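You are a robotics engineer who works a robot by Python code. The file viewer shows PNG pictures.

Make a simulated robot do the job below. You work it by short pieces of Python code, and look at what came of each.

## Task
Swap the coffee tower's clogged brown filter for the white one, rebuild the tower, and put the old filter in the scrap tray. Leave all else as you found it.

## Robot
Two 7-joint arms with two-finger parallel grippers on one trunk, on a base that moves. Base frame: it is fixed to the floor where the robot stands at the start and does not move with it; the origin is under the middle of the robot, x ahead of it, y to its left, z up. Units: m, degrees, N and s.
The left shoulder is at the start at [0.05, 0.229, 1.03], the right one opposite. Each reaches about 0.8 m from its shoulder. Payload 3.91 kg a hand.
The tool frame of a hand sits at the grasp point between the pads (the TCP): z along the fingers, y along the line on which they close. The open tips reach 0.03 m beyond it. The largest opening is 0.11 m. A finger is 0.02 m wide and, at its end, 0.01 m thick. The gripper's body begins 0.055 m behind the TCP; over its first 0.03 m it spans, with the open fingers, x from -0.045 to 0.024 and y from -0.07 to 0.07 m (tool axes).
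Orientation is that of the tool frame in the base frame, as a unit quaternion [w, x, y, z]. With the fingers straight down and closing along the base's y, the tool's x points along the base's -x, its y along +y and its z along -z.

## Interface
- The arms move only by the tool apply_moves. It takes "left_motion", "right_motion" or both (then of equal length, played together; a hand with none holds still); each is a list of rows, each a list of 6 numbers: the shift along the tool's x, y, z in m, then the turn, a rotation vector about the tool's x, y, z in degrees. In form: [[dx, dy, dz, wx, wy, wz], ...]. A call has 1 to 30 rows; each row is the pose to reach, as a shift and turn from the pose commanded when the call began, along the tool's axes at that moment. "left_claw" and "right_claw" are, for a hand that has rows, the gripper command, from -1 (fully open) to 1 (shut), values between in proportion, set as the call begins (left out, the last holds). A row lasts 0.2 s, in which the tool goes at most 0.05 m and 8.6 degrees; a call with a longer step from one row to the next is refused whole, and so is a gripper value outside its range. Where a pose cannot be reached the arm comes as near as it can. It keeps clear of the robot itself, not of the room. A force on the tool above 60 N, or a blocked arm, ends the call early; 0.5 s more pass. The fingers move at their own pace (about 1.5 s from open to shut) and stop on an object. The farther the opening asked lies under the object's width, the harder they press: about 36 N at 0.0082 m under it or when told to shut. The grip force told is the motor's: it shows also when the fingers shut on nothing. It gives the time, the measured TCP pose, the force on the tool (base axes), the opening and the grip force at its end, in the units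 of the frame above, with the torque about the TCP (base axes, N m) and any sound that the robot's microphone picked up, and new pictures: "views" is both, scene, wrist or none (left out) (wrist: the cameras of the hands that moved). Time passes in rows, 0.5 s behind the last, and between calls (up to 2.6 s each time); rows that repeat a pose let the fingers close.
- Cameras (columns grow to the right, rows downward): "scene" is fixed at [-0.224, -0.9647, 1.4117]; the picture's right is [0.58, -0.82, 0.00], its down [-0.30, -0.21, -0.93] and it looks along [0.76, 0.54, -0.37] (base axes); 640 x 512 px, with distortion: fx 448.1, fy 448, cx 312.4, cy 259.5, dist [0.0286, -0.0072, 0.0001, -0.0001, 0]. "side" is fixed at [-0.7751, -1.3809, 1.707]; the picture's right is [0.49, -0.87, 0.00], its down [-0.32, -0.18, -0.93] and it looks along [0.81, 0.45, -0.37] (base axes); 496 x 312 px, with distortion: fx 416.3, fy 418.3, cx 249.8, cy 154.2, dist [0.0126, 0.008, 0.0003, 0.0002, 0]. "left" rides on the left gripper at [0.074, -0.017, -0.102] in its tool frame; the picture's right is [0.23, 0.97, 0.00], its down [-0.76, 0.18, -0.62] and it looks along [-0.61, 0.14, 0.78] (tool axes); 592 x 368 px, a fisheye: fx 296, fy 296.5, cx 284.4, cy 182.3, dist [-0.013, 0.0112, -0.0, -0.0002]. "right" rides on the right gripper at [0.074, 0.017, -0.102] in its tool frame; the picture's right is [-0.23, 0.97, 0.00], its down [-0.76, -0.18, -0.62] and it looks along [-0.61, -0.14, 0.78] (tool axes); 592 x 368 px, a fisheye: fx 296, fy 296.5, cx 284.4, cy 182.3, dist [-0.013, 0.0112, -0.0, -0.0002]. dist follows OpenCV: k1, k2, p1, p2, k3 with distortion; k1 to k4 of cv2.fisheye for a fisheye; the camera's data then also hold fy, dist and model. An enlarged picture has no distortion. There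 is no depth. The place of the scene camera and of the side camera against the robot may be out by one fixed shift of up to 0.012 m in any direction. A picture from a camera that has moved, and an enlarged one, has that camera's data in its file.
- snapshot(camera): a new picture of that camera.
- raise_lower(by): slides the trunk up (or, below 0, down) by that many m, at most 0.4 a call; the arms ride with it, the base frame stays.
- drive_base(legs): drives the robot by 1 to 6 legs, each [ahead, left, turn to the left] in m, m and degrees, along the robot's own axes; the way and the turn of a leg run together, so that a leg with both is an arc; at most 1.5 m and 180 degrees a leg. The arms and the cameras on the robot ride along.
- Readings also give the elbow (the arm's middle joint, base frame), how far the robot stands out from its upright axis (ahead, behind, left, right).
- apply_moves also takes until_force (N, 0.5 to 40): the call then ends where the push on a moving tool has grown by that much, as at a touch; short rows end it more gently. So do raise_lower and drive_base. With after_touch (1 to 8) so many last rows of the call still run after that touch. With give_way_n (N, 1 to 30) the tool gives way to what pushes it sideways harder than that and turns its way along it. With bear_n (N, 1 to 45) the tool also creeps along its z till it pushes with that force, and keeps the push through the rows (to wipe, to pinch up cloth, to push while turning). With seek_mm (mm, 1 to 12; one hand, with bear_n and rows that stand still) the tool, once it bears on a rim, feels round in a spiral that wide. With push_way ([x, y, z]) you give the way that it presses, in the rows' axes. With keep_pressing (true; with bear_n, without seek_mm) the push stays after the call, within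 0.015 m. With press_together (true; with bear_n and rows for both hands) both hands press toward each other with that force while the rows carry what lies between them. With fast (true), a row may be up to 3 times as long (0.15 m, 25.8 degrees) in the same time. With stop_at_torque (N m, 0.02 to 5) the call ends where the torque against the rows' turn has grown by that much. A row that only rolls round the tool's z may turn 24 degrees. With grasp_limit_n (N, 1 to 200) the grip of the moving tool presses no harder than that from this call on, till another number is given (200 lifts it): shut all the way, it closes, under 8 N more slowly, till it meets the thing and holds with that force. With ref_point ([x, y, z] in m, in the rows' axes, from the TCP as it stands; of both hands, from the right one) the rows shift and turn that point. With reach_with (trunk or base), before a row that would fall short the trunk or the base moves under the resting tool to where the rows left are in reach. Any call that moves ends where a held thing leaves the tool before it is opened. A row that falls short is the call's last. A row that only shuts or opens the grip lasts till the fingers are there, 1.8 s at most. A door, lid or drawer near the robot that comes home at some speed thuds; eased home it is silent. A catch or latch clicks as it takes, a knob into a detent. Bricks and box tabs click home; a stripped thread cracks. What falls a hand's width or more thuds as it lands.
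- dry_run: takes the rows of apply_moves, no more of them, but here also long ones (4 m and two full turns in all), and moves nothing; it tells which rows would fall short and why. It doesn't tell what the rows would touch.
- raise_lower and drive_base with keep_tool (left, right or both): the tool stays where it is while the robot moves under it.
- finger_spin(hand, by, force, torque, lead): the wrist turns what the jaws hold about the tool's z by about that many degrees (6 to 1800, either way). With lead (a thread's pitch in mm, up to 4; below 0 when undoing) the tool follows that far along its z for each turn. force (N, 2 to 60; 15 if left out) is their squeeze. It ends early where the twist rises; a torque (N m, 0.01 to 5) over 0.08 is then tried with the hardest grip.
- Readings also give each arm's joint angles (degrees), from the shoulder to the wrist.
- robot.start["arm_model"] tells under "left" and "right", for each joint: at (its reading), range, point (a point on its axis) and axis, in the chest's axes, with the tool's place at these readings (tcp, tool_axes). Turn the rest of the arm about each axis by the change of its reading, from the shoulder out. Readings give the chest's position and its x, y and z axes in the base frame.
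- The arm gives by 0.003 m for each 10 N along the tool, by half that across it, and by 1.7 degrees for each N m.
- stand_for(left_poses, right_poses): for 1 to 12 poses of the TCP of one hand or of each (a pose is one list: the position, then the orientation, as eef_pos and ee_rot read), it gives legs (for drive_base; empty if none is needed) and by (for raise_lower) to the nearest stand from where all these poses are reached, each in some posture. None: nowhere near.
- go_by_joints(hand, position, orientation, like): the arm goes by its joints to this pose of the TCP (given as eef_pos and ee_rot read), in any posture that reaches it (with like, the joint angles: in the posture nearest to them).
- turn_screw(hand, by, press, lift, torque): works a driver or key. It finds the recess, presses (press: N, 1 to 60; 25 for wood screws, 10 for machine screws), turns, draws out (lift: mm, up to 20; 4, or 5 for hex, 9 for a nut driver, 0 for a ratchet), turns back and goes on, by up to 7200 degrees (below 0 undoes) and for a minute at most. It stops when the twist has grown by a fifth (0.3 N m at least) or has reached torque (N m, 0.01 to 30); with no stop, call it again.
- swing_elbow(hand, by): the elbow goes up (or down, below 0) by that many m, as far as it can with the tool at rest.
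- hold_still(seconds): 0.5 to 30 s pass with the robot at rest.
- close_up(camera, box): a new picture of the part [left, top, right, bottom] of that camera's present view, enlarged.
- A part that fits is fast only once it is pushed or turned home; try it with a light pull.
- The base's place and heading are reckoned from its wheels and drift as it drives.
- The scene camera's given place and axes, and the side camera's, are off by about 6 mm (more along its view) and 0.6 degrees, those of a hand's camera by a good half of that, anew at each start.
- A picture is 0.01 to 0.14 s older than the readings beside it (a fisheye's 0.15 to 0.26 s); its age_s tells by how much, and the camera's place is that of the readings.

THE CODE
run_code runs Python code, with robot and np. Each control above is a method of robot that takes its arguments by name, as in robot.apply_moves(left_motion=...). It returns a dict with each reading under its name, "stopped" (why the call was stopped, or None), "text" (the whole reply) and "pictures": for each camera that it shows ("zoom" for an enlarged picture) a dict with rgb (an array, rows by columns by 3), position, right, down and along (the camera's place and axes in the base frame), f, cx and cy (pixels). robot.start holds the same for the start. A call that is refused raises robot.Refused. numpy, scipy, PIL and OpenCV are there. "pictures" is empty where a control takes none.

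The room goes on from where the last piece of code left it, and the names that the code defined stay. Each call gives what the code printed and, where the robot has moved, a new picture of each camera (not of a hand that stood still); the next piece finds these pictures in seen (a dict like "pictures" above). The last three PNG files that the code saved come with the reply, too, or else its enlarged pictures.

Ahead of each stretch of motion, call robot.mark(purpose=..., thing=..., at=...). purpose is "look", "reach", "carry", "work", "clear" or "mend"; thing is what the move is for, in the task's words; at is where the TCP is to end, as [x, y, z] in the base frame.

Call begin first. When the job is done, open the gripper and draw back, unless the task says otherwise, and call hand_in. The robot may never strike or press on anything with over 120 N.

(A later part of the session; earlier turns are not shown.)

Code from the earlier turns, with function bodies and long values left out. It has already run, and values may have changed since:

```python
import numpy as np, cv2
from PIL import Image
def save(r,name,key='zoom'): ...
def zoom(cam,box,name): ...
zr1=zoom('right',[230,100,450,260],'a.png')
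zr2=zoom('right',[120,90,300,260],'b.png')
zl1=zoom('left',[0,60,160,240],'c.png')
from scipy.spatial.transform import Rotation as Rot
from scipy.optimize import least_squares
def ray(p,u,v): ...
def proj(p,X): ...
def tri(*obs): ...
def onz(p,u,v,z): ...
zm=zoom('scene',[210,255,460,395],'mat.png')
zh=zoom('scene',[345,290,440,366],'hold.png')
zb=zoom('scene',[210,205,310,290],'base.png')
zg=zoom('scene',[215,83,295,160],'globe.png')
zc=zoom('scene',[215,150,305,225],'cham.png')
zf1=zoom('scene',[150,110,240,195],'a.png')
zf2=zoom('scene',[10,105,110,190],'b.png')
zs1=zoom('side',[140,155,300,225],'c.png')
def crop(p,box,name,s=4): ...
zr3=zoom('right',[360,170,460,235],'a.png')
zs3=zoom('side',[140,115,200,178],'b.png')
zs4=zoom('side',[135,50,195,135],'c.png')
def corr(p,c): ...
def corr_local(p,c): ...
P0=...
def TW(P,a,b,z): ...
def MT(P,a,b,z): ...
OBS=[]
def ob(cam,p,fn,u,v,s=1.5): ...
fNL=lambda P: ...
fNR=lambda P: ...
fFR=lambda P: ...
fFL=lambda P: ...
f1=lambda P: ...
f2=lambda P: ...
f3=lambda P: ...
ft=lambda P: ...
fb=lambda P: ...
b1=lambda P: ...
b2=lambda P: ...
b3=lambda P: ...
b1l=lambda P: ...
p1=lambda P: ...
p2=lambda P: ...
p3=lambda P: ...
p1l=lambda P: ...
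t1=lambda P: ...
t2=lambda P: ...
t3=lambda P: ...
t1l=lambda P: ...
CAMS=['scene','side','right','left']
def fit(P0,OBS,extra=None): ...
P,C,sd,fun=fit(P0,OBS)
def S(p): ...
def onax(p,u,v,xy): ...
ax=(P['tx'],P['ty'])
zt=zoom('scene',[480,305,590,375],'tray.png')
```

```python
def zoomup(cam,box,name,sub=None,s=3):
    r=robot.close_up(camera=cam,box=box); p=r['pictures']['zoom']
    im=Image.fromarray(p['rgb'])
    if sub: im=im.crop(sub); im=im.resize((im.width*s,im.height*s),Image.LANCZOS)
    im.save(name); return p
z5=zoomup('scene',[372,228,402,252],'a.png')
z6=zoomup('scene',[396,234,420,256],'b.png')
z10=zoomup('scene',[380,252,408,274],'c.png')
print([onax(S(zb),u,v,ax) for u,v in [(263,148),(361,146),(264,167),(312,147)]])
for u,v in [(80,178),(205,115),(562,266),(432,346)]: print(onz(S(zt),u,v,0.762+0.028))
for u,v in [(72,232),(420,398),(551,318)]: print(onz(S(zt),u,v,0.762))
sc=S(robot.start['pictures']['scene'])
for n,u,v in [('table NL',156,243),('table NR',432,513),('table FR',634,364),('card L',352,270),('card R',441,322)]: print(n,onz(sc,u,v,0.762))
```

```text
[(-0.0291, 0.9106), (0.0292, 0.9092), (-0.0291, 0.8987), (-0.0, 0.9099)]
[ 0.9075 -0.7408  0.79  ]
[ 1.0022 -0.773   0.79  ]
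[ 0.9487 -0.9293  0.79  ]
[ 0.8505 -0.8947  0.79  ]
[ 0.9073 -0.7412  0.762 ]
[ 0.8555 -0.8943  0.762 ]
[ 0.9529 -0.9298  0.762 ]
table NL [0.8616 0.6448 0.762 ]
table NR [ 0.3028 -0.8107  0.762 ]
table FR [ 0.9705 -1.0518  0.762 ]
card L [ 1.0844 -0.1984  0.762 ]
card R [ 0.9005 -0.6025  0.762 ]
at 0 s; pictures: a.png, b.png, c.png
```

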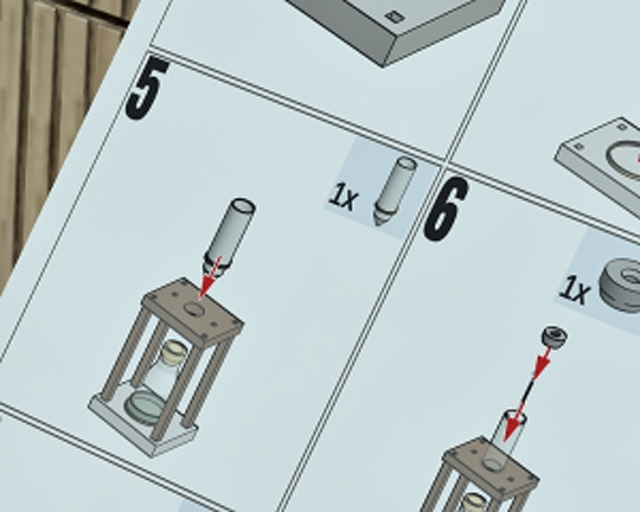

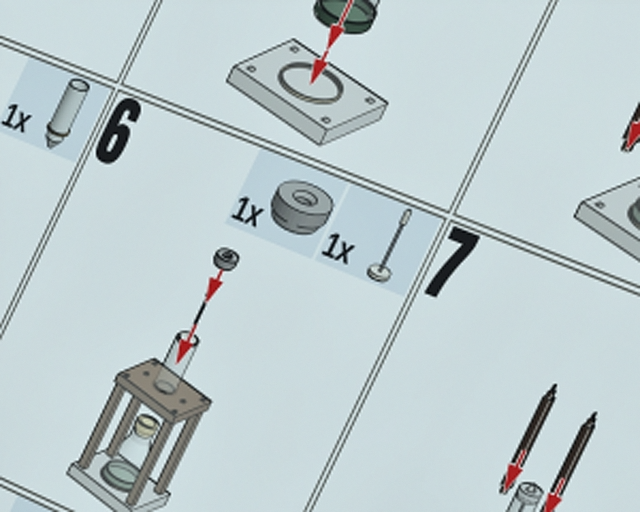

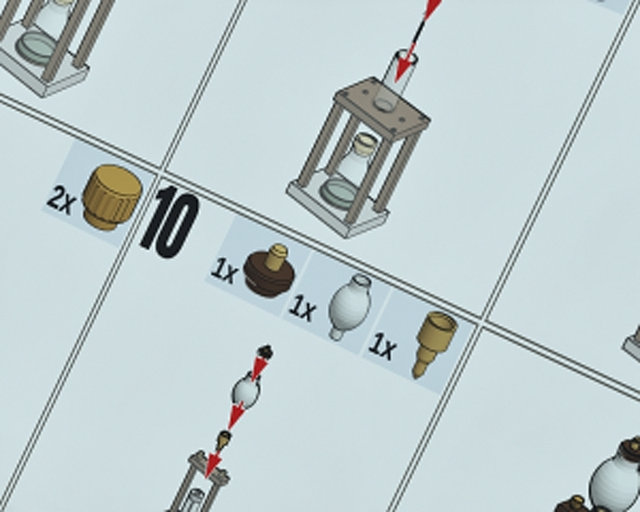

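```python
cl1=zoom('left',[120,85,220,185],'a.png')
cl2=zoom('left',[360,130,460,230],'b.png')
cl3=zoom('left',[80,180,500,300],'c.png')
def Rq(q): return Rot.from_quat([q[1],q[2],q[3],q[0]]).as_matrix()
st=robot.start
def tool2base(st,h,p): return np.array(st[h+'_eef_pos'])+np.array(p)@Rq(st[h+'_ee_rot']).T
for p,y in ((cl1,-0.0552),(cl2,0.0552)):
    print(proj(p,tool2base(st,'left',[[0.01,y,0.03],[-0.01,y,0.03],[0.01,y,0],[-0.01,y,0]])).round(1).tolist())
print(st['left_eef_pos'],st['left_ee_rot'])
```

```text
[[378.1, 156.4], [378.5, 330.7], [271.6, 302.3], [282.4, 495.2]]
[[152.5, 125.1], [75.9, 268.3], [248.3, 294.5], [150.6, 447.0]]
[0.3087, 0.1721, 1.2242] [0.001, -0.001, 1.0, -0.002]
at 0 s; pictures: a.png, b.png, c.png
```

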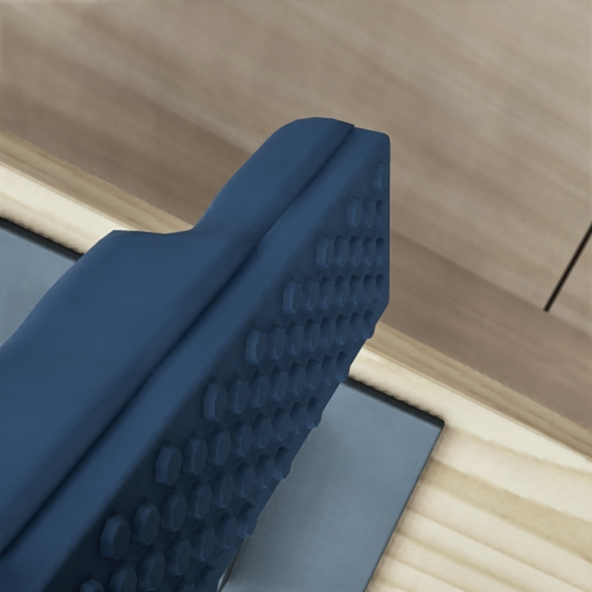

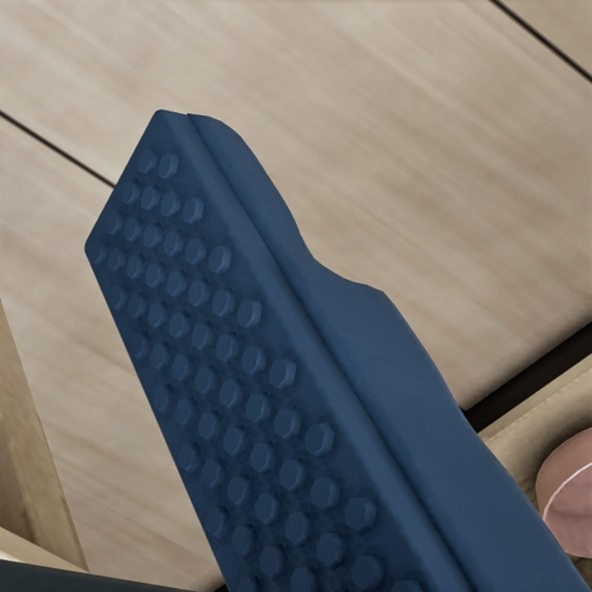

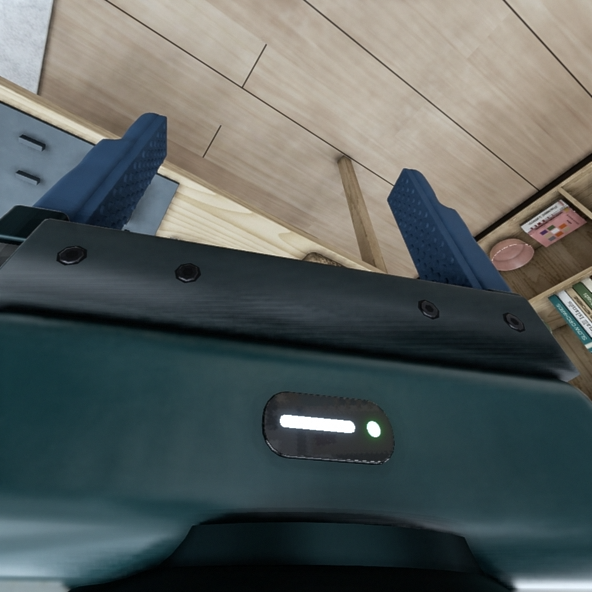

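```python
cr1=zoom('right',[115,135,215,235],'a.png')
cr2=zoom('right',[375,88,475,188],'b.png')
cr3=zoom('right',[70,185,510,305],'c.png')
for p,y in ((cr1,-0.055),(cr2,0.055)):
    print(proj(p,tool2base(st,'right',[[0.01,y,0.03],[-0.01,y,0.03],[0.01,y,0],[-0.01,y,0]])).round(1).tolist())
```

```text
[[417.9, 69.4], [495.9, 217.6], [323.9, 239.1], [423.1, 397.3]]
[[87.9, 135.9], [86.8, 297.2], [189.4, 264.0], [178.2, 443.1]]
at 0 s; pictures: a.png, b.png, c.png
```

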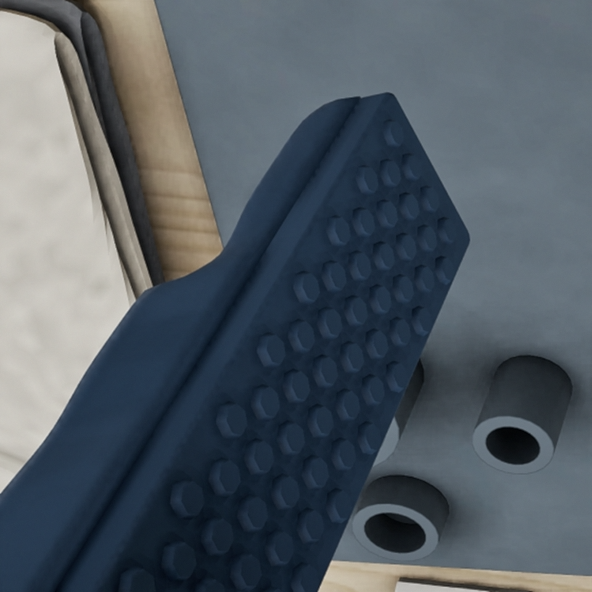

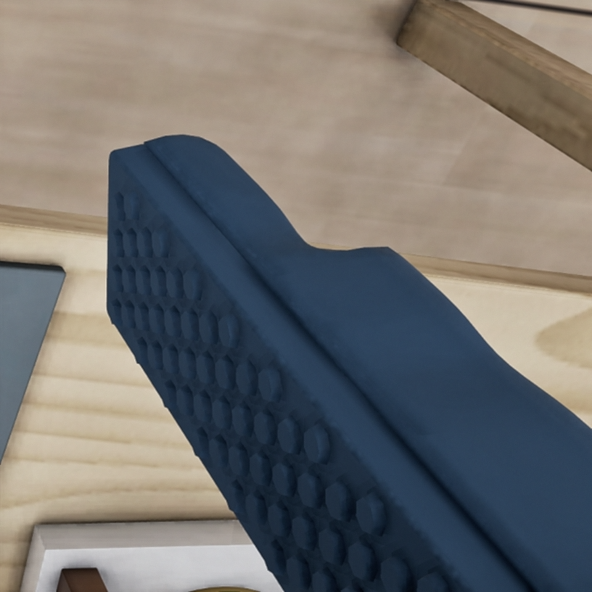

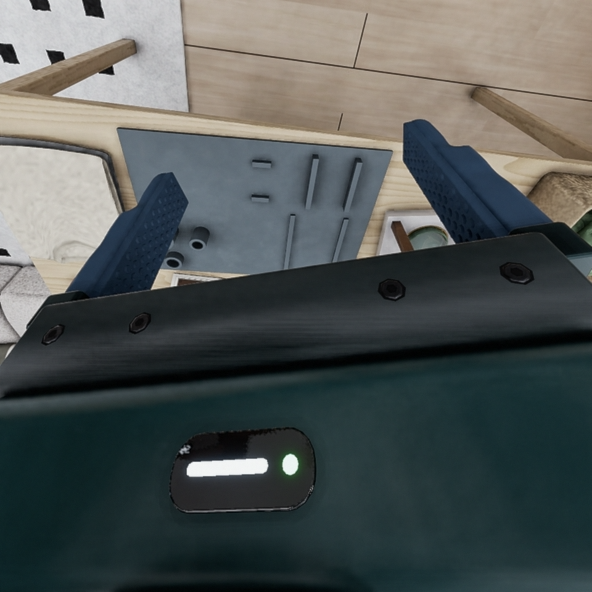

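```python
P1=dict(P); P1.update(fw=0.01,fe=0.0,fzt=0.03,sx=0.012,sy=0.07,sz=0.0,qx=0.024,qz=-0.062,qy1=0.03,qy2=0.055,lx=0.024,ly=0.012,lz=-0.09,mx_=0.01,my_=0.059,mz_=0.03)
def T(h,fn): return lambda P: tool2base(st,h,fn(P))
OB2=list(OBS)
def ob2(*a,s=2): OB2.append((*a,s))
for h,g,pa,pb,pc,A,B,Sx,L in (('left',0.0552,cl1,cl2,cl3,[(389,135),(389,307),(112,230),(354,125)],[(159,109),(84,249),(384,291),(187,113)],[(71,255),(187,272),(428,309),(513,321)],(373,429)),
                          ('right',0.055,cr1,cr2,cr3,[(391,92),(470,238),(146,290),(360,97)],[(109,153),(107,313),(387,247),(144,143)],[(52,334),(139,322),(391,289),(517,272)],(290,464))):
    for sg,p,U in ((-1,pa,A),(1,pb,B)):
        ob2(h,p,T(h,lambda P,sg=sg,g=g:[P['fw'],sg*(g+P['fe']),P['fzt']]),*U[0])
        ob2(h,p,T(h,lambda P,sg=sg,g=g:[-P['fw'],sg*(g+P['fe']),P['fzt']]),*U[1])
        ob2(h,p,T(h,lambda P,sg=sg,g=g:[P['sx'],sg*(P['sy']+g-0.055),P['sz']]),*U[2],s=3)
        ob2(h,p,T(h,lambda P,sg=sg,g=g:[P['mx_'],sg*(P['my_']+g-0.055),P['mz_']]),*U[3])
    for (sg,k),uv in zip(((-1,'qy2'),(-1,'qy1'),(1,'qy1'),(1,'qy2')),Sx):
        ob2(h,pc,T(h,lambda P,sg=sg,k=k:[P['qx'],sg*P[k],P['qz']]),*uv,s=1)
    ob2(h,pc,T(h,lambda P:[P['lx'],P['ly'],P['lz']]),*L,s=1)
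extra=lambda P:[(P['fw']-0.01)/0.0005,P['fe']/0.0007,(P['fzt']-0.03)/0.001,(P['qx']-0.024)/0.002,(P['mz_']-P['fzt'])/0.001,(P['mx_']-P['fw'])/0.001]
P,C,sd,fun=fit(P1,OB2,extra)
print({k:(round(float(P[k]),4),round(float(sd[k]),4)) for k in P})
for c in C: print(c,C[c][:3].round(4),np.degrees(C[c][3:]).round(2))
print(fun[2*len(OBS):2*len(OB2)].reshape(-1,2).round(1).tolist())
AM=robot.start['arm_model']
def fk(h,q):
    m=AM[h];R=np.eye(3);t=np.zeros(3);pts=[]
    for i in range(7):
        a=np.array(m['axis'][i]);a=a/np.linalg.norm(a);p=np.array(m['point'][i])
        pts.append(R@p+t)
        Ri=Rot.from_rotvec(a*np.radians(q[i]-m['at'][i])).as_matrix()
        t=R@(p-Ri@p)+t;R=R@Ri
    return R@np.array(m['tcp'])+t,R@np.array(m['tool_axes']).T,pts
def ik(h,pos,R,chest,q0,w=0.02):
    m=AM[h];lo,hi=np.array(m['range']).T
    def res(q):
        p,Rr,_=fk(h,q)
        return np.r_[(p+chest-pos)*1000,np.degrees(Rot.from_matrix(Rr@R.T).as_rotvec())*3,(q-q0)*w]
    s=least_squares(res,np.clip(q0,lo+.1,hi-.1),bounds=(lo,hi))
    return s.x,np.abs(s.fun[:6]).max(),fk(h,s.x)[2][3]+chest
def ori(yaw,pitch,roll=0):
    # pitch 0 = fingers down, 90 = level, pointing along yaw; camera behind/below
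    R0=np.diag([-1.,1,-1])
    return Rot.from_euler('z',yaw,degrees=True).as_matrix()@Rot.from_euler('y',-pitch,degrees=True).as_matrix()@R0@Rot.from_euler('z',roll,degrees=True).as_matrix()
print(ori(-11,80).round(2))
from scipy.spatial.transform import Slerp
def simpath(h,q,poses,chest,n=6):
    p0,R0,_=fk(h,q);p0=p0+chest
    for p1,R1 in poses:
        sl=Slerp([0,1],Rot.from_matrix([R0,R1]))
        worst=0
        for t in np.linspace(0,1,n+1)[1:]:
            q,e,el=ik(h,p0+(np.array(p1)-p0)*t,sl(t).as_matrix(),chest,q); worst=max(worst,e)
        print(np.round(p1,3),'q',q.round(0),'err',round(worst,1),'elbow',el.round(2))
        p0,R0=np.array(p1),R1
    return q
for ch in ([0.2,0,1.03],[0.2,0,1.13]):
    ch=np.array(ch);print(ch)
    simpath('left',np.array(AM['left']['at']),[([0.76,0.124,1.06],ori(-11.2,80)),([0.9,0.096,1.045],ori(-11.2,80)),([0.9,0.096,1.095],ori(-11.2,80)),([0.76,0.124,1.095],ori(-11.2,80)),([0.68,-0.14,0.92],ori(-50,80))],ch)
    simpath('right',np.array(AM['right']['at']),[([0.69,-0.15,1.05],ori(0,0)),([0.69,-0.15,1.15],ori(0,0)),([0.65,-0.33,0.81],ori(0,0)),([0.644,-0.509,0.91],ori(0,0)),([0.644,-0.509,1.1],ori(0,0))],ch)
```

```text
{'zt': (0.7643, 0.0026), 'zm': (0.7683, 0.0023), 'tx': (0.9063, 0.0032), 'ty': (0.0894, 0.0016), 'tyaw': (-0.1914, 0.0053), 'bw': (0.1041, 0.0009), 'bd': (0.0844, 0.0007), 'zb': (0.7866, 0.0026), 'pw': (0.0994, 0.0009), 'pd': (0.077, 0.0006), 'zp': (0.9939, 0.0019), 'zp0': (0.977, 0.0019), 'mx': (0.4713, 0.0015), 'my': (-0.5092, 0.0018), 'myaw': (-0.315, 0.0024), 'mL': (0.556, 0.0025), 'mD': (0.4187, 0.0024), 'r1x': (0.7659, 0.0024), 'r1y': (-0.4544, 0.0018), 'r1z': (0.8165, 0.0023), 'r2x': (0.8367, 0.0027), 'r2y': (-0.5609, 0.0021), 'r2z': (0.7917, 0.0024), 'r3x': (0.7319, 0.0024), 'r3y': (-0.5388, 0.002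), 'r3z': (0.8147, 0.0023), 'fx': (0.6434, 0.0019), 'fy': (-0.509, 0.0018), 'fz': (0.901, 0.0019), 'fbz': (0.7794, 0.0023), 'bmw': (0.0885, 0.0011), 'bmd': (0.0262, 0.0006), 'zbm': (1.2114, 0.0014), 'zbm0': (1.1939, 0.0016), 'fw': (0.0097, 0.0001), 'fe': (0.0003, 0.0005), 'fzt': (0.0299, 0.0009), 'sx': (0.0098, 0.0006), 'sy': (0.0694, 0.0009), 'sz': (0.0013, 0.0012), 'qx': (0.0227, 0.0004), 'qz': (-0.0626, 0.001), 'qy1': (0.0255, 0.0003), 'qy2': (0.0465, 0.0006), 'lx': (0.0239, 0.0005), 'ly': (0.0066, 0.0002), 'lz': (-0.0868, 0.0011), 'mx_': (0.0098, 0.0004), 'my_': (0.0588, 0.0006), 'mz_': (0.0301, 0.0011)}
scene [-0.004   0.0085  0.0039] [ 0.09 -0.32  0.14]
side [ 0.0022 -0.0001  0.0017] [-0.18  0.   -0.04]
right [ 0.0015 -0.0029  0.0058] [ 0.05 -0.33 -0.29]
left [-0.0002  0.0027 -0.0012] [ 0.09 -0.23 -0.18]
[[-0.4, 0.9], [-0.6, -0.5], [-0.1, 0.6], [-0.5, 1.1], [-0.2, 0.1], [0.1, -0.2], [-0.1, -0.2], [0.3, 0.2], [-0.1, -0.2], [0.4, 0.2], [0.5, -0.8], [0.9, -0.0], [-0.1, -0.5], [-0.2, -0.3], [0.4, 0.4], [-0.2, -0.3], [-0.1, -0.6], [-0.3, -0.8], [-0.6, 0.4], [-0.0, -0.1], [-0.6, -0.5], [0.7, -0.4], [0.4, 0.2], [0.4, 0.2], [-0.1, 0.7], [0.1, 0.4]]
[[-0.17  0.19  0.97]
 [ 0.03  0.98 -0.19]
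 [-0.98  0.   -0.17]]
[0.2  0.   1.03]
[0.76  0.124 1.06 ] q [ 122.   44. -114.  120. -156.   57.  -82.] err 0.0 elbow [0.46 0.43 1.15]
[0.9   0.096 1.045] q [ 112.   27. -114.   84. -157.   40.  -84.] err 0.0 elbow [0.52 0.35 1.13]
[0.9   0.096 1.095] q [ 118.   26. -115.   82. -146.   38.  -91.] err 0.0 elbow [0.51 0.35 1.16]
[0.76  0.124 1.095] q [ 128.   43. -115.  118. -149.   55.  -85.] err 0.0 elbow [0.44 0.43 1.17]
[ 0.68 -0.14  0.92] q [  33.   -1.  -46.  108. -164.   50. -169.] err 4.1 elbow [0.43 0.21 0.78]
[ 0.69 -0.15  1.05] q [ 131.   27. -115.   80.  -54.   93. -134.] err 0.0 elbow [ 0.47 -0.35  1.21]
[ 0.69 -0.15  1.15] q [ 136.   20. -112.   62.  -50.  107. -141.] err 0.0 elbow [ 0.46 -0.32  1.24]
[ 0.65 -0.33  0.81] q [ 118.   58. -132.  102.  -79.   70. -143.] err 0.0 elbow [ 0.41 -0.48  1.1 ]
[ 0.644 -0.509  0.91 ] q [ 100.   75.  -90.   82.  -89.  100. -172.] err 2.6 elbow [ 0.35 -0.52  1.05]
[ 0.644 -0.509  1.1  ] q [ 137.   62. -111.   67.  -80.  115. -172.] err 14.8 elbow [ 0.37 -0.49  1.14]
[0.2  0.   1.13]
[0.76  0.124 1.06 ] q [ 110.   42. -115.  120. -164.   61.  -79.] err 17.2 elbow [0.48 0.42 1.2 ]
[0.9   0.096 1.045] q [ 101.   26. -112.   83. -164.   41.  -82.] err 17.0 elbow [0.53 0.35 1.18]
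[0.9   0.096 1.095] q [ 101.   29. -106.   85. -164.   42.  -87.] err 11.7 elbow [0.53 0.36 1.18]
[0.76  0.124 1.095] q [ 106.   46. -106.  121. -164.   61.  -86.] err 7.5 elbow [0.47 0.44 1.19]
[ 0.68 -0.14  0.92] q [  26.    4.  -50.  100. -164.   33. -172.] err 17.7 elbow [0.4  0.24 0.86]
[ 0.69 -0.15  1.05] q [ 124.   29. -120.   90.  -60.   81. -130.] err 0.0 elbow [ 0.49 -0.37  1.28]
[ 0.69 -0.15  1.15] q [ 131.   27. -115.   80.  -54.   93. -134.] err 0.0 elbow [ 0.47 -0.35  1.31]
[ 0.65 -0.33  0.81] q [ 105.   53. -136.   97.  -84.   55. -141.] err 0.0 elbow [ 0.44 -0.47  1.17]
[ 0.644 -0.509  0.91 ] q [  94.   76. -100.   83.  -89.   84. -172.] err 1.8 elbow [ 0.34 -0.52  1.13]
[ 0.644 -0.509  1.1  ] q [ 108.   70.  -84.   76.  -90.  113. -172.] err 5.6 elbow [ 0.37 -0.51  1.17]
at 0 s; pictures: none, as the robot has not moved
```

```python
def show(r,hs=('left','right')):
    print('t',r['time'],'stopped',r['stopped'],'base',r.get('robot x, y, heading'),'chest',r.get('chest position'))
    for h in hs:
        print(h,r[h+'_eef_pos'],r[h+'_ee_rot'],'F',r[h+'_ft_force'],'T',r[h+'_torque'],'w',r[h+'_gripper_width'],'g',r[h+'_grip_force'],'q',r[h+'_joint angles'],'elb',r[h+'_elbow'])
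robot.mark(purpose='reach',thing="coffee tower's glass chamber",at=[0.894,0.092,1.05])
last=robot.drive_base(legs=[[0.18,0,0]])
print(last['text'])
```

```text
time: 1.8
left_eef_pos: [0.4854, 0.1715, 1.2235]
left_ee_rot: [0.001, -0.001, 1.0, -0.002]
left_ft_force: [-0.5, 0.0, -0.4]
left_torque: [0.01, -0.01, 0.01]
left_gripper_width: 0.1104
left_grip_force: 0.1
left_joint angles: [156.6, 35.2, -105.3, 88.4, -35.3, 115.2, -121.4]
left_elbow: [0.3379, 0.3933, 1.269]
right_eef_pos: [0.5662, -0.1479, 1.2263]
right_ee_rot: [0.0, -0.001, 1.0, 0.0]
right_ft_force: [0.1, -0.2, 0.0]
right_torque: [0.0, -0.04, 0.03]
right_gripper_width: 0.11
right_grip_force: 0.0
right_joint angles: [148.9, 24.3, -107.8, 70.7, -41.5, 115.2, -131.0]
right_elbow: [0.3827, -0.3401, 1.2751]
trunk travel left (down, up): [-0.25, 0.253]
robot x, y, heading: [0.1769, 0.0001, -0.1]
stands out: [0.438, 0.295, 0.461, 0.411]
chest position: [0.1774, -0.0013, 1.031]
chest axes: [[1.0, 0.0009, -0.0003], [-0.0009, 1.0, 0.0], [0.0003, 0.0, 1.0]]
at 2 s; pictures: scene, right, left, side
```

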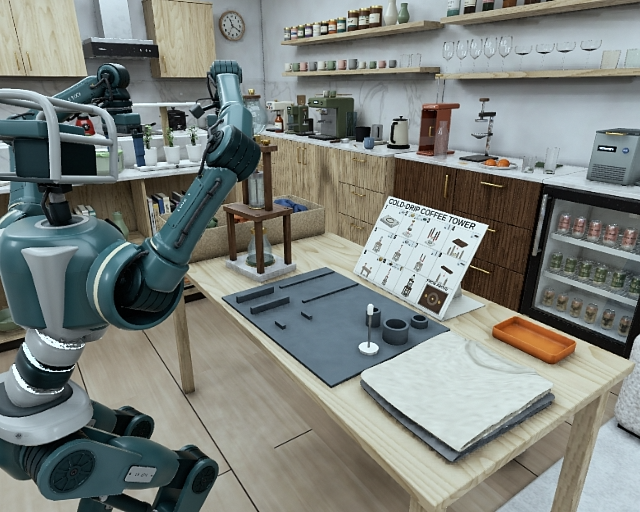

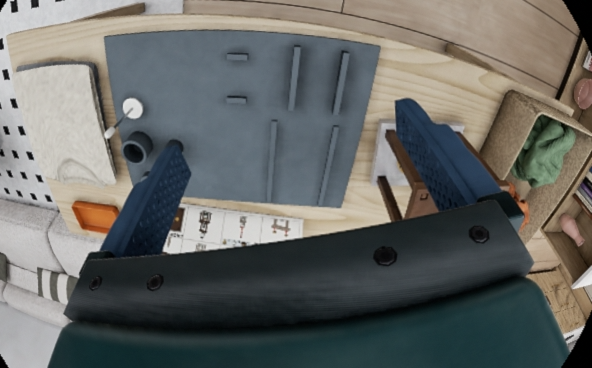

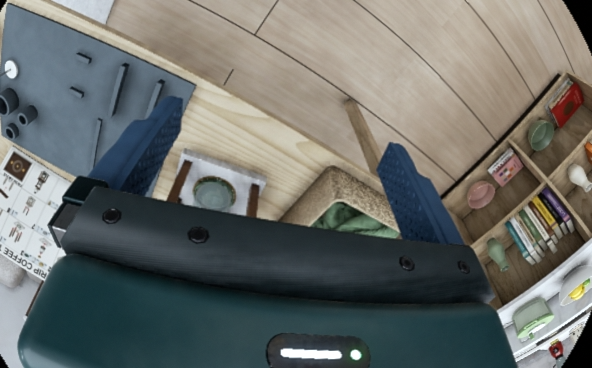

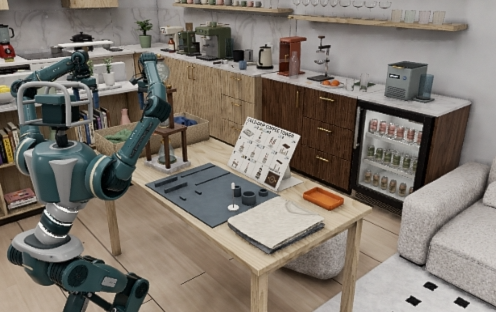

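```python
st1=last
w1=zoom('left',[160,135,280,225],'a.png')
w2=zoom('right',[90,20,260,180],'b.png')
w3=zoom('right',[255,30,475,225],'c.png')
def Lc(p): return corr_local(p,C['left'])
def Rc(p): return corr_local(p,C['right'])
print(proj(Lc(w1),[b1(P),b2(P),b1l(P)]).round(1))
print(proj(Rc(w2),[fNR(P),ft(P),fb(P),f3(P)]).round(1))
print(proj(Rc(w3),[fNL(P),fFL(P),b1(P),b3(P),p1(P)]).round(1))
```

```text
[[121.  167.6]
 [528.6 310. ]
 [134.2 142.9]]
[[ 80.3 110.5]
 [138.8 441.5]
 [225.8 365.5]
 [235.7 491.6]]
[[293.4 137.5]
 [186.3 509. ]
 [281.8 326.3]
 [254.6 463.3]
 [365.3 473.8]]
at 2 s; pictures: a.png, b.png, c.png
```

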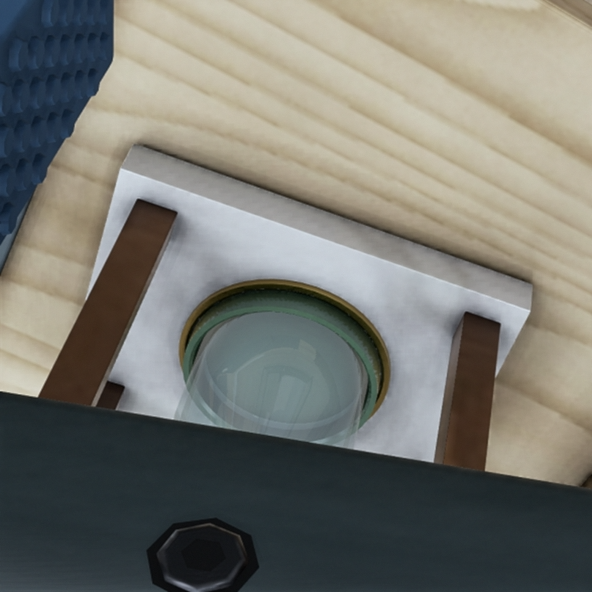

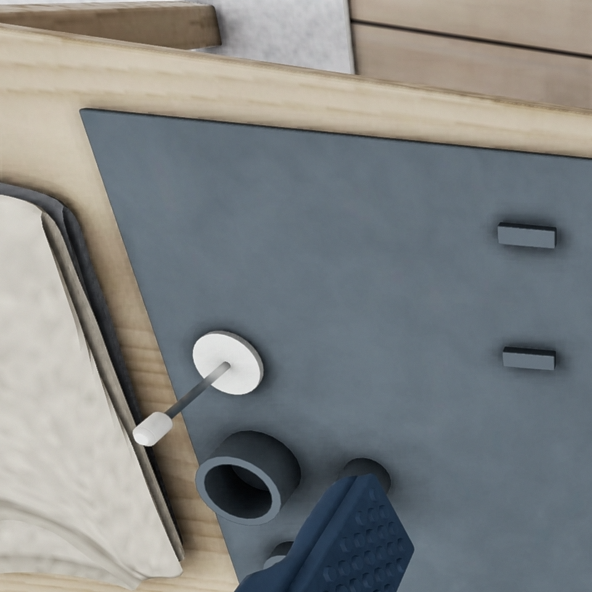

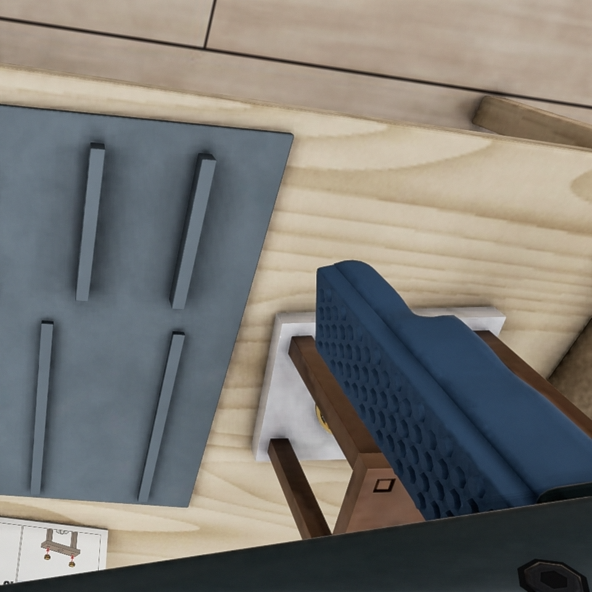

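```python
def toStart(P,X):
    c,s=np.cos(P['oyaw']),np.sin(P['oyaw']);X=np.array(X,float)
    return np.array([c*X[0]-s*X[1]+P['ox'],s*X[0]+c*X[1]+P['oy'],X[2]])
def fromStart(P,X):
    c,s=np.cos(-P['oyaw']),np.sin(-P['oyaw']);X=np.array(X,float)-[P['ox'],P['oy'],0]
    return np.array([c*X[0]-s*X[1],s*X[0]+c*X[1],X[2]])
OB3=[]
for i,(cam,p,fn,u,v,s) in enumerate(OB2):
    if i<3: OB3.append((cam,p,lambda P,fn=fn:fromStart(P,fn(P)),u,v,s))
    elif i<len(OBS) and cam in('left','right'): OB3.append((cam,p,lambda P,fn=fn:toStart(P,fn(P)),u,v,s))
    else: OB3.append((cam,p,fn,u,v,s))
def ob3(*a,s=1.5): OB3.append((*a,s))
b2l=lambda P:TW(P,-P['bd'],P['bw'],P['zt'])
ob3('left',w1,b1,120,168,s=2);ob3('left',w1,b2,531,311,s=2);ob3('left',w1,b1l,135,144,s=2);ob3('left',w1,b2l,532,285,s=2)
ob3('right',w2,fNR,80,111);ob3('right',w2,ft,139,438);ob3('right',w2,fb,226,366);ob3('right',w2,f3,238,491)
ob3('right',w3,fNL,293,135);ob3('right',w3,fFL,188,506);ob3('right',w3,b1,281,323);ob3('right',w3,b3,255,461);ob3('right',w3,p1,366,469,s=2);ob3('right',w3,b2,504,317)
P.update(ox=0,oy=0,oyaw=0)
extra2=lambda P:extra(P)+[P['ox']/0.003,P['oy']/0.003,P['oyaw']/0.004]
P,C,sd,fun=fit(P,OB3,extra2)
print({k:(round(float(P[k]),4),round(float(sd[k]),4)) for k in ['zt','zm','tx','ty','tyaw','zp','zbm','fx','fy','fz','ox','oy','oyaw']})
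for c in C: print(c,C[c][:3].round(4),np.degrees(C[c][3:]).round(2))
print(fun[2*len(OB2):2*len(OB3)].reshape(-1,2).round(1).tolist())

def pose(h,r=None):
    r=r or last
    return np.array(r[h+'_eef_pos'],float),Rq(r[h+'_ee_rot'])
def traj(start,wps,v=0.04,w=7.5,blend=0.03,n=None,ease=True):
    # smooth path through waypoints -> list of (p,R), eased at both ends
    pts=[start]+[(np.array(p,float),R) for p,R in wps]
    cost=[max(np.linalg.norm(b[0]-a[0])/v,np.degrees(Rot.from_matrix(a[1].T@b[1]).magnitude())/w,1e-6) for a,b in zip(pts,pts[1:])]
    cs=np.r_[0,np.cumsum(cost)];L=cs[-1]
    sl=Slerp(cs,Rot.from_matrix([p[1] for p in pts]));PP=np.array([p[0] for p in pts])
    def at(s):
        hw=min(blend/v,s,L-s)
        ss=np.clip(s+np.linspace(-hw,hw,9),0,L)
        return np.array([np.interp(ss,cs,PP[:,i]).mean() for i in range(3)]),sl(ss).mean().as_matrix()
    N=n or max(1,int(np.ceil(L+(1.5 if ease and L>1 else 0))))
    wt=np.ones(N)
    if ease and N>=3:
        wt[0]=0.6;wt[-1]=0.35
        if N>=5: wt[-2]=0.75
    s=np.cumsum(wt)/wt.sum()*L
    return [at(min(x,L)) for x in s]
def torows(start,tr):
    p0,R0=start
    return [[float(x) for x in np.r_[R0.T@(p-p0),np.degrees(Rot.from_matrix(R0.T@R).as_rotvec())]] for p,R in tr]
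def claw(w): return float(np.clip(1-2*w/0.11,-1,1))
def plan(L=None,R=None,hold=0,**kw):
    d={};T_={}
    for h,wp in (('left',L),('right',R)):
        if wp: T_[h]=traj(pose(h),wp,**kw)
    N=max(len(t) for t in T_.values())
    for h,wp in (('left',L),('right',R)):
        if wp:
            t=T_[h] if len(T_[h])==N else traj(pose(h),wp,**{**kw,'n':N})
            d[h+'_motion']=torows(pose(h),t+[t[-1]]*hold)
    return d
def go(d,**kw):
    global last
    last=robot.apply_moves(**d,**kw); show(last,[h for h in('left','right') if h+'_motion' in d])
    ex=[l for l in last['text'].split('\n') if not l.startswith(('left_','right_','time','trunk','robot x','stands','chest'))]
    if ex: print('  >>',ex)
    return last
yawT=np.degrees(P['tyaw'])
RL=ori(yawT,80)
d=plan(L=[(TW(P,-0.19,0,1.02),RL)],R=[([0.62,-0.36,1.05],ori(-25,0))])
print(len(d['left_motion']));print(robot.dry_run(**d)['text'])
pl=pose('left')
seq=[(np.array(TW(P,-0.19,0,1.02)),RL),(np.array(TW(P,-0.012,0,1.05)),RL),(np.array(TW(P,-0.012,0,1.10)),RL),(np.array(TW(P,-0.15,0,1.10)),RL),(np.array([0.65,-0.2,0.93]),ori(-55,80))]
print(robot.dry_run(left_motion=torows(pl,seq))['text'])
def swivel(h,pos,R,chest):
    out=[]
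    rs=np.random.RandomState(0);lo,hi=np.array(AM[h]['range']).T
    for k in range(40):
        q,e,el=ik(h,np.array(pos),R,chest,rs.uniform(lo,hi),w=0.001)
        if e<0.5: out.append((el[2].round(2),el[1].round(2),q.round(0).astype(int).tolist()))
    for o in sorted(out)[::2]: print(o)
ch=np.array(last['chest position'])
swivel('left',[0.65,-0.2,0.93],ori(-55,80),ch);print()
swivel('left',TW(P,-0.012,0,1.05),RL,ch)
```

```text
{'zt': (0.7649, 0.0021), 'zm': (0.7686, 0.002), 'tx': (0.904, 0.0019), 'ty': (0.09, 0.0007), 'tyaw': (-0.1913, 0.0033), 'zp': (0.9938, 0.0015), 'zbm': (1.2111, 0.0013), 'fx': (0.6418, 0.0013), 'fy': (-0.5083, 0.0016), 'fz': (0.901, 0.0017), 'ox': (0.0012, 0.0009), 'oy': (0.0007, 0.0014), 'oyaw': (-0.0017, 0.0018)}
scene [-0.0032  0.009   0.0048] [ 0.1  -0.41  0.14]
side [0.0031 0.0004 0.0034] [-0.17 -0.07 -0.05]
right [ 0.0016 -0.0025  0.0052] [ 0.09 -0.35 -0.25]
left [-0.0002  0.0033 -0.0018] [ 0.24 -0.19 -0.18]
[[0.8, -0.4], [-0.6, -0.4], [-0.2, -0.5], [0.0, -0.4], [-0.0, -0.5], [0.1, 1.2], [-0.1, -1.0], [-0.5, -0.1], [0.2, 0.1], [-0.4, 0.8], [0.7, 1.1], [-0.0, 0.4], [-0.1, 1.0], [1.2, 0.8]]
13
every row is in reach
left hand would fall short: row 5 (row 5: joint 5 at its end (1 is at the shoulder); short by 0.134 m and 17.0 degrees; another posture of the arm reaches the last pose; with reach_with the robot looks for a place from which the rows are in reach)
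(np.float64(0.78), np.float64(0.1), [23, -23, -34, 100, 17, -54, -17])
(np.float64(0.78), np.float64(0.12), [28, -17, -39, 100, -162, 52, 172])
(np.float64(0.78), np.float64(0.14), [31, -14, -42, 100, 18, -51, -3])
(np.float64(0.79), np.float64(0.17), [37, -8, -48, 100, -162, 48, -172])
(np.float64(0.81), np.float64(0.19), [42, -4, -54, 100, 17, -46, 17])
(np.float64(0.83), np.float64(0.21), [48, 0, -60, 100, -164, 44, -153])
(np.float64(0.83), np.float64(0.21), [48, 0, -60, 100, -164, 44, -152])
(np.float64(0.83), np.float64(0.21), [48, 1, -60, 100, 16, -44, 28])
(np.float64(0.86), np.float64(0.23), [56, 4, -68, 100, 14, -41, 41])
(np.float64(0.91), np.float64(0.25), [67, 7, -79, 100, 10, -39, 58])
(np.float64(1.02), np.float64(0.25), [88, 8, -101, 100, -1, -37, 94])

(np.float64(0.88), np.float64(0.2), [58, -4, -14, 80, 2, -57, 8])
(np.float64(0.89), np.float64(0.11), [57, -23, 10, 80, -8, -56, -16])
(np.float64(0.89), np.float64(0.11), [57, -23, 10, 80, -8, -56, -16])
(np.float64(0.89), np.float64(0.23), [59, 1, -20, 80, 5, -56, 15])
(np.float64(0.91), np.float64(0.27), [63, 10, -32, 80, 10, -55, 26])
(np.float64(0.95), np.float64(0.32), [72, 20, -51, 80, -164, 52, -137])
(np.float64(0.95), np.float64(0.32), [73, 20, -52, 80, 16, -52, 44])
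(np.float64(0.96), np.float64(0.32), [74, 21, -54, 80, -163, 51, -134])
(np.float64(0.98), np.float64(0.33), [77, 23, -60, 80, 18, -50, 50])
(np.float64(1.09), np.float64(0.35), [102, 27, -99, 80, 25, -41, 81])
(np.float64(1.15), np.float64(0.33), [117, 22, -123, 80, -155, 35, -78])
at 2 s; pictures: scene, side
```

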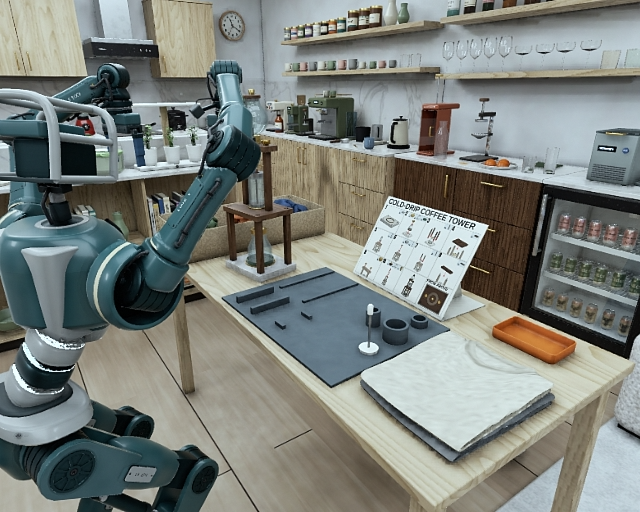

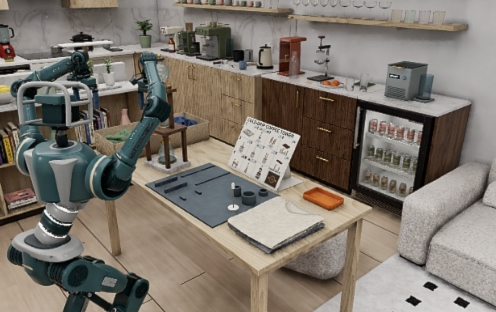

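```python
for pit in (70,65,60):
    R_=ori(yawT,pit)
    for wl,wy in (([0.66,-0.12,0.95],-30),([0.66,-0.12,0.95],-45),([0.68,-0.05,0.97],-25),([0.65,-0.2,0.95],-50)):
        seq=[(np.array(TW(P,-0.19,0,1.02)),R_),(np.array(TW(P,-0.012,0,1.045)),R_),(np.array(TW(P,-0.012,0,1.095)),R_),(np.array(TW(P,-0.14,0,1.095)),R_),(np.array(wl),ori(wy,pit)),(np.array(TW(P,-0.14,0,1.095)),R_),(np.array(TW(P,-0.012,0,1.095)),R_),(np.array(TW(P,-0.012,0,1.045)),R_)]
        print(pit,wl,wy,robot.dry_run(left_motion=torows(pl,seq))['text'][:150])
    simpath('left',np.array(last['left_joint angles']),seq[:4]+[([0.66,-0.12,0.95],ori(-30,pit))],ch)
```

```text
70 [0.66, -0.12, 0.95] -30 every row is in reach
70 [0.66, -0.12, 0.95] -45 every row is in reach
70 [0.68, -0.05, 0.97] -25 every row is in reach
70 [0.65, -0.2, 0.95] -50 every row is in reach
[0.717 0.126 1.02 ] q [ 123.   44. -117.  123. -146.   57.  -86.] err 0.0 elbow [0.43 0.43 1.15]
[0.892 0.092 1.045] q [ 115.   22. -117.   76. -131.   35. -103.] err 0.0 elbow [0.5  0.33 1.15]
[0.892 0.092 1.095] q [ 120.   21. -116.   72. -120.   36. -112.] err 0.0 elbow [0.49 0.32 1.17]
[0.767 0.117 1.095] q [ 130.   38. -115.  107. -130.   50.  -97.] err 0.0 elbow [0.43 0.4  1.19]
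[ 0.66 -0.12  0.95] q [ 110.    7. -111.  111. -156.   62.  -73.] err 0.0 elbow [0.52 0.25 1.13]
65 [0.66, -0.12, 0.95] -30 every row is in reach
65 [0.66, -0.12, 0.95] -45 every row is in reach
65 [0.68, -0.05, 0.97] -25 every row is in reach
65 [0.65, -0.2, 0.95] -50 every row is in reach
[0.717 0.126 1.02 ] q [ 126.   43. -117.  121. -137.   56.  -91.] err 0.0 elbow [0.43 0.43 1.16]
[0.892 0.092 1.045] q [ 116.   21. -116.   73. -119.   37. -114.] err 0.0 elbow [0.5  0.32 1.15]
[0.892 0.092 1.095] q [ 119.   20. -114.   69. -109.   39. -123.] err 0.0 elbow [0.49 0.32 1.17]
[0.767 0.117 1.095] q [ 130.   37. -114.  105. -121.   50. -105.] err 0.0 elbow [0.43 0.4  1.19]
[ 0.66 -0.12  0.95] q [ 112.    7. -110.  109. -147.   59.  -78.] err 0.0 elbow [0.52 0.25 1.14]
60 [0.66, -0.12, 0.95] -30 every row is in reach
60 [0.66, -0.12, 0.95] -45 every row is in reach
60 [0.68, -0.05, 0.97] -25 every row is in reach
60 [0.65, -0.2, 0.95] -50 every row is in reach
[0.717 0.126 1.02 ] q [ 128.   42. -117.  119. -128.   55.  -96.] err 0.0 elbow [0.42 0.42 1.17]
[0.892 0.092 1.045] q [ 116.   20. -114.   69. -108.   40. -124.] err 0.0 elbow [0.5  0.32 1.15]
[0.892 0.092 1.095] q [ 119.   18. -111.   64. -100.   43. -133.] err 0.0 elbow [0.49 0.31 1.17]
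[0.767 0.117 1.095] q [ 131.   36. -113.  101. -112.   52. -112.] err 0.0 elbow [0.43 0.39 1.2 ]
[ 0.66 -0.12  0.95] q [ 114.    6. -109.  107. -138.   57.  -82.] err 0.0 elbow [0.51 0.24 1.15]
at 2 s; pictures: scene, side
```

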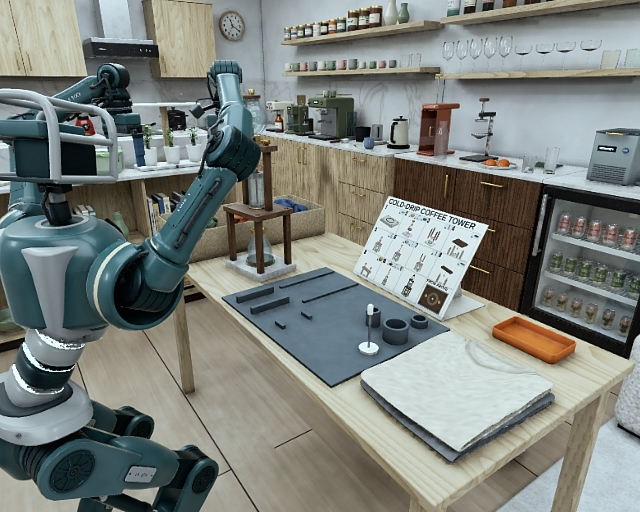

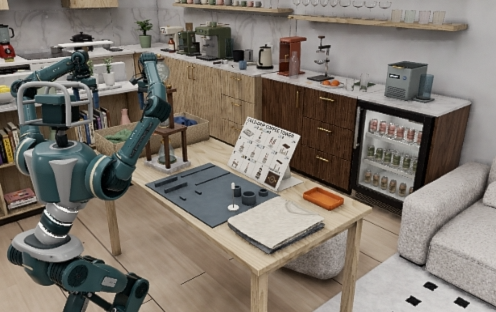

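```python
RL=ori(yawT,70)
robot.mark(purpose='reach',thing="coffee tower's glass chamber",at=[float(x) for x in TW(P,-0.012,0,1.045)])
d=plan(L=[(TW(P,-0.19,0,1.025),RL)],R=[([0.62,-0.35,1.05],ori(-25,0))])
go(d,left_claw=claw(0.070),right_claw=claw(0.080))
st2=last
```

```text
t 4.5 stopped None base [0.1779, 0.0014, 0.3] chest [0.1777, -0.0012, 1.0309]
left [0.7197, 0.1265, 1.0247] [0.571, 0.078, 0.815, -0.054] F [0.1, 0.1, -0.5] T [-0.05, -0.01, -0.02] w 0.07 g 0.1 q [127.7, 42.6, -121.0, 122.4, -145.3, 55.0, -83.4] elb [0.4218, 0.4267, 1.1661]
right [0.6224, -0.3496, 1.0495] [0.001, 0.214, 0.977, 0.002] F [-0.8, -0.2, -0.1] T [0.0, -0.02, 0.02] w 0.08 g 0.1 q [141.0, 55.0, -123.2, 89.1, -63.0, 101.1, -126.6] elb [0.3562, -0.472, 1.1697]
  >> ["left joints allow a turn about the tool's z of: [110.0, -320.0]", "right joints allow a turn about the tool's z of: [300.0, -50.0]"]
at 4 s; pictures: scene, right, left, side
```

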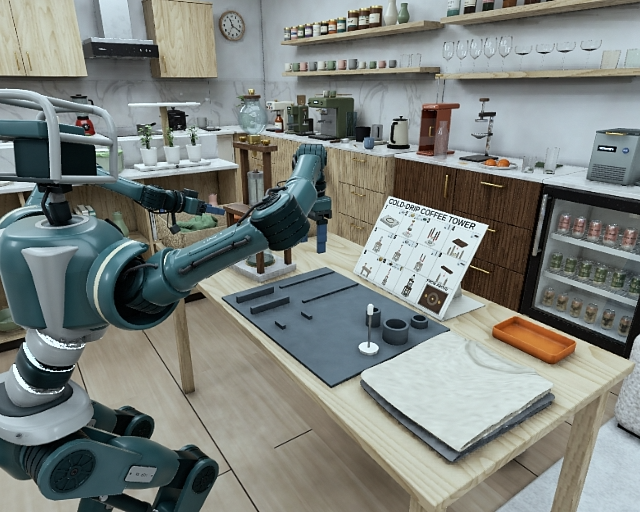

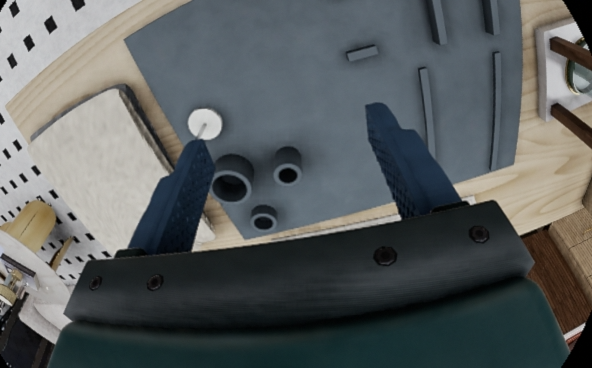

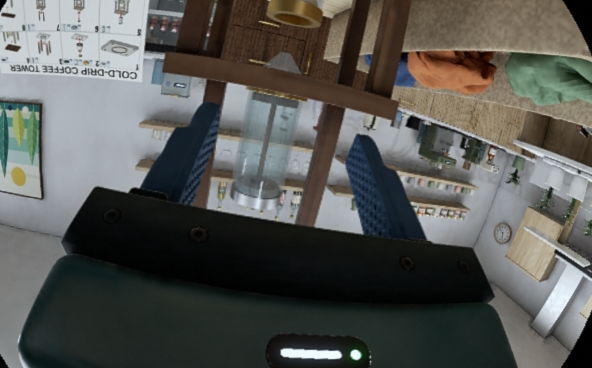

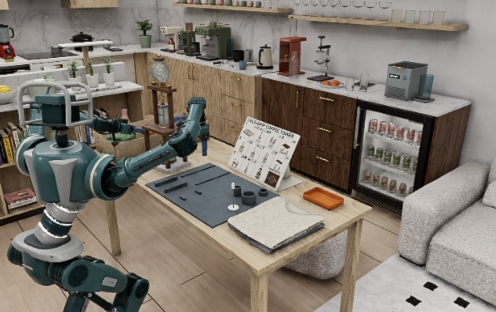

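```python
x1=zoom('left',[150,10,420,230],'a.png')
x2=zoom('left',[230,35,330,125],'b.png')
x3=zoom('left',[210,140,310,225],'c.png')
print(proj(Lc(x1),[p1(P),p2(P),p1l(P),TW(P,0,0,0.951),TW(P,0,0,1.115)]).round(1))
```

```text
[[ 49.2 218. ]
 [503.1 322.5]
 [ 52.3 172.9]
 [297.4 189.3]
 [241.6 465.4]]
at 4 s; pictures: a.png, b.png, c.png
```

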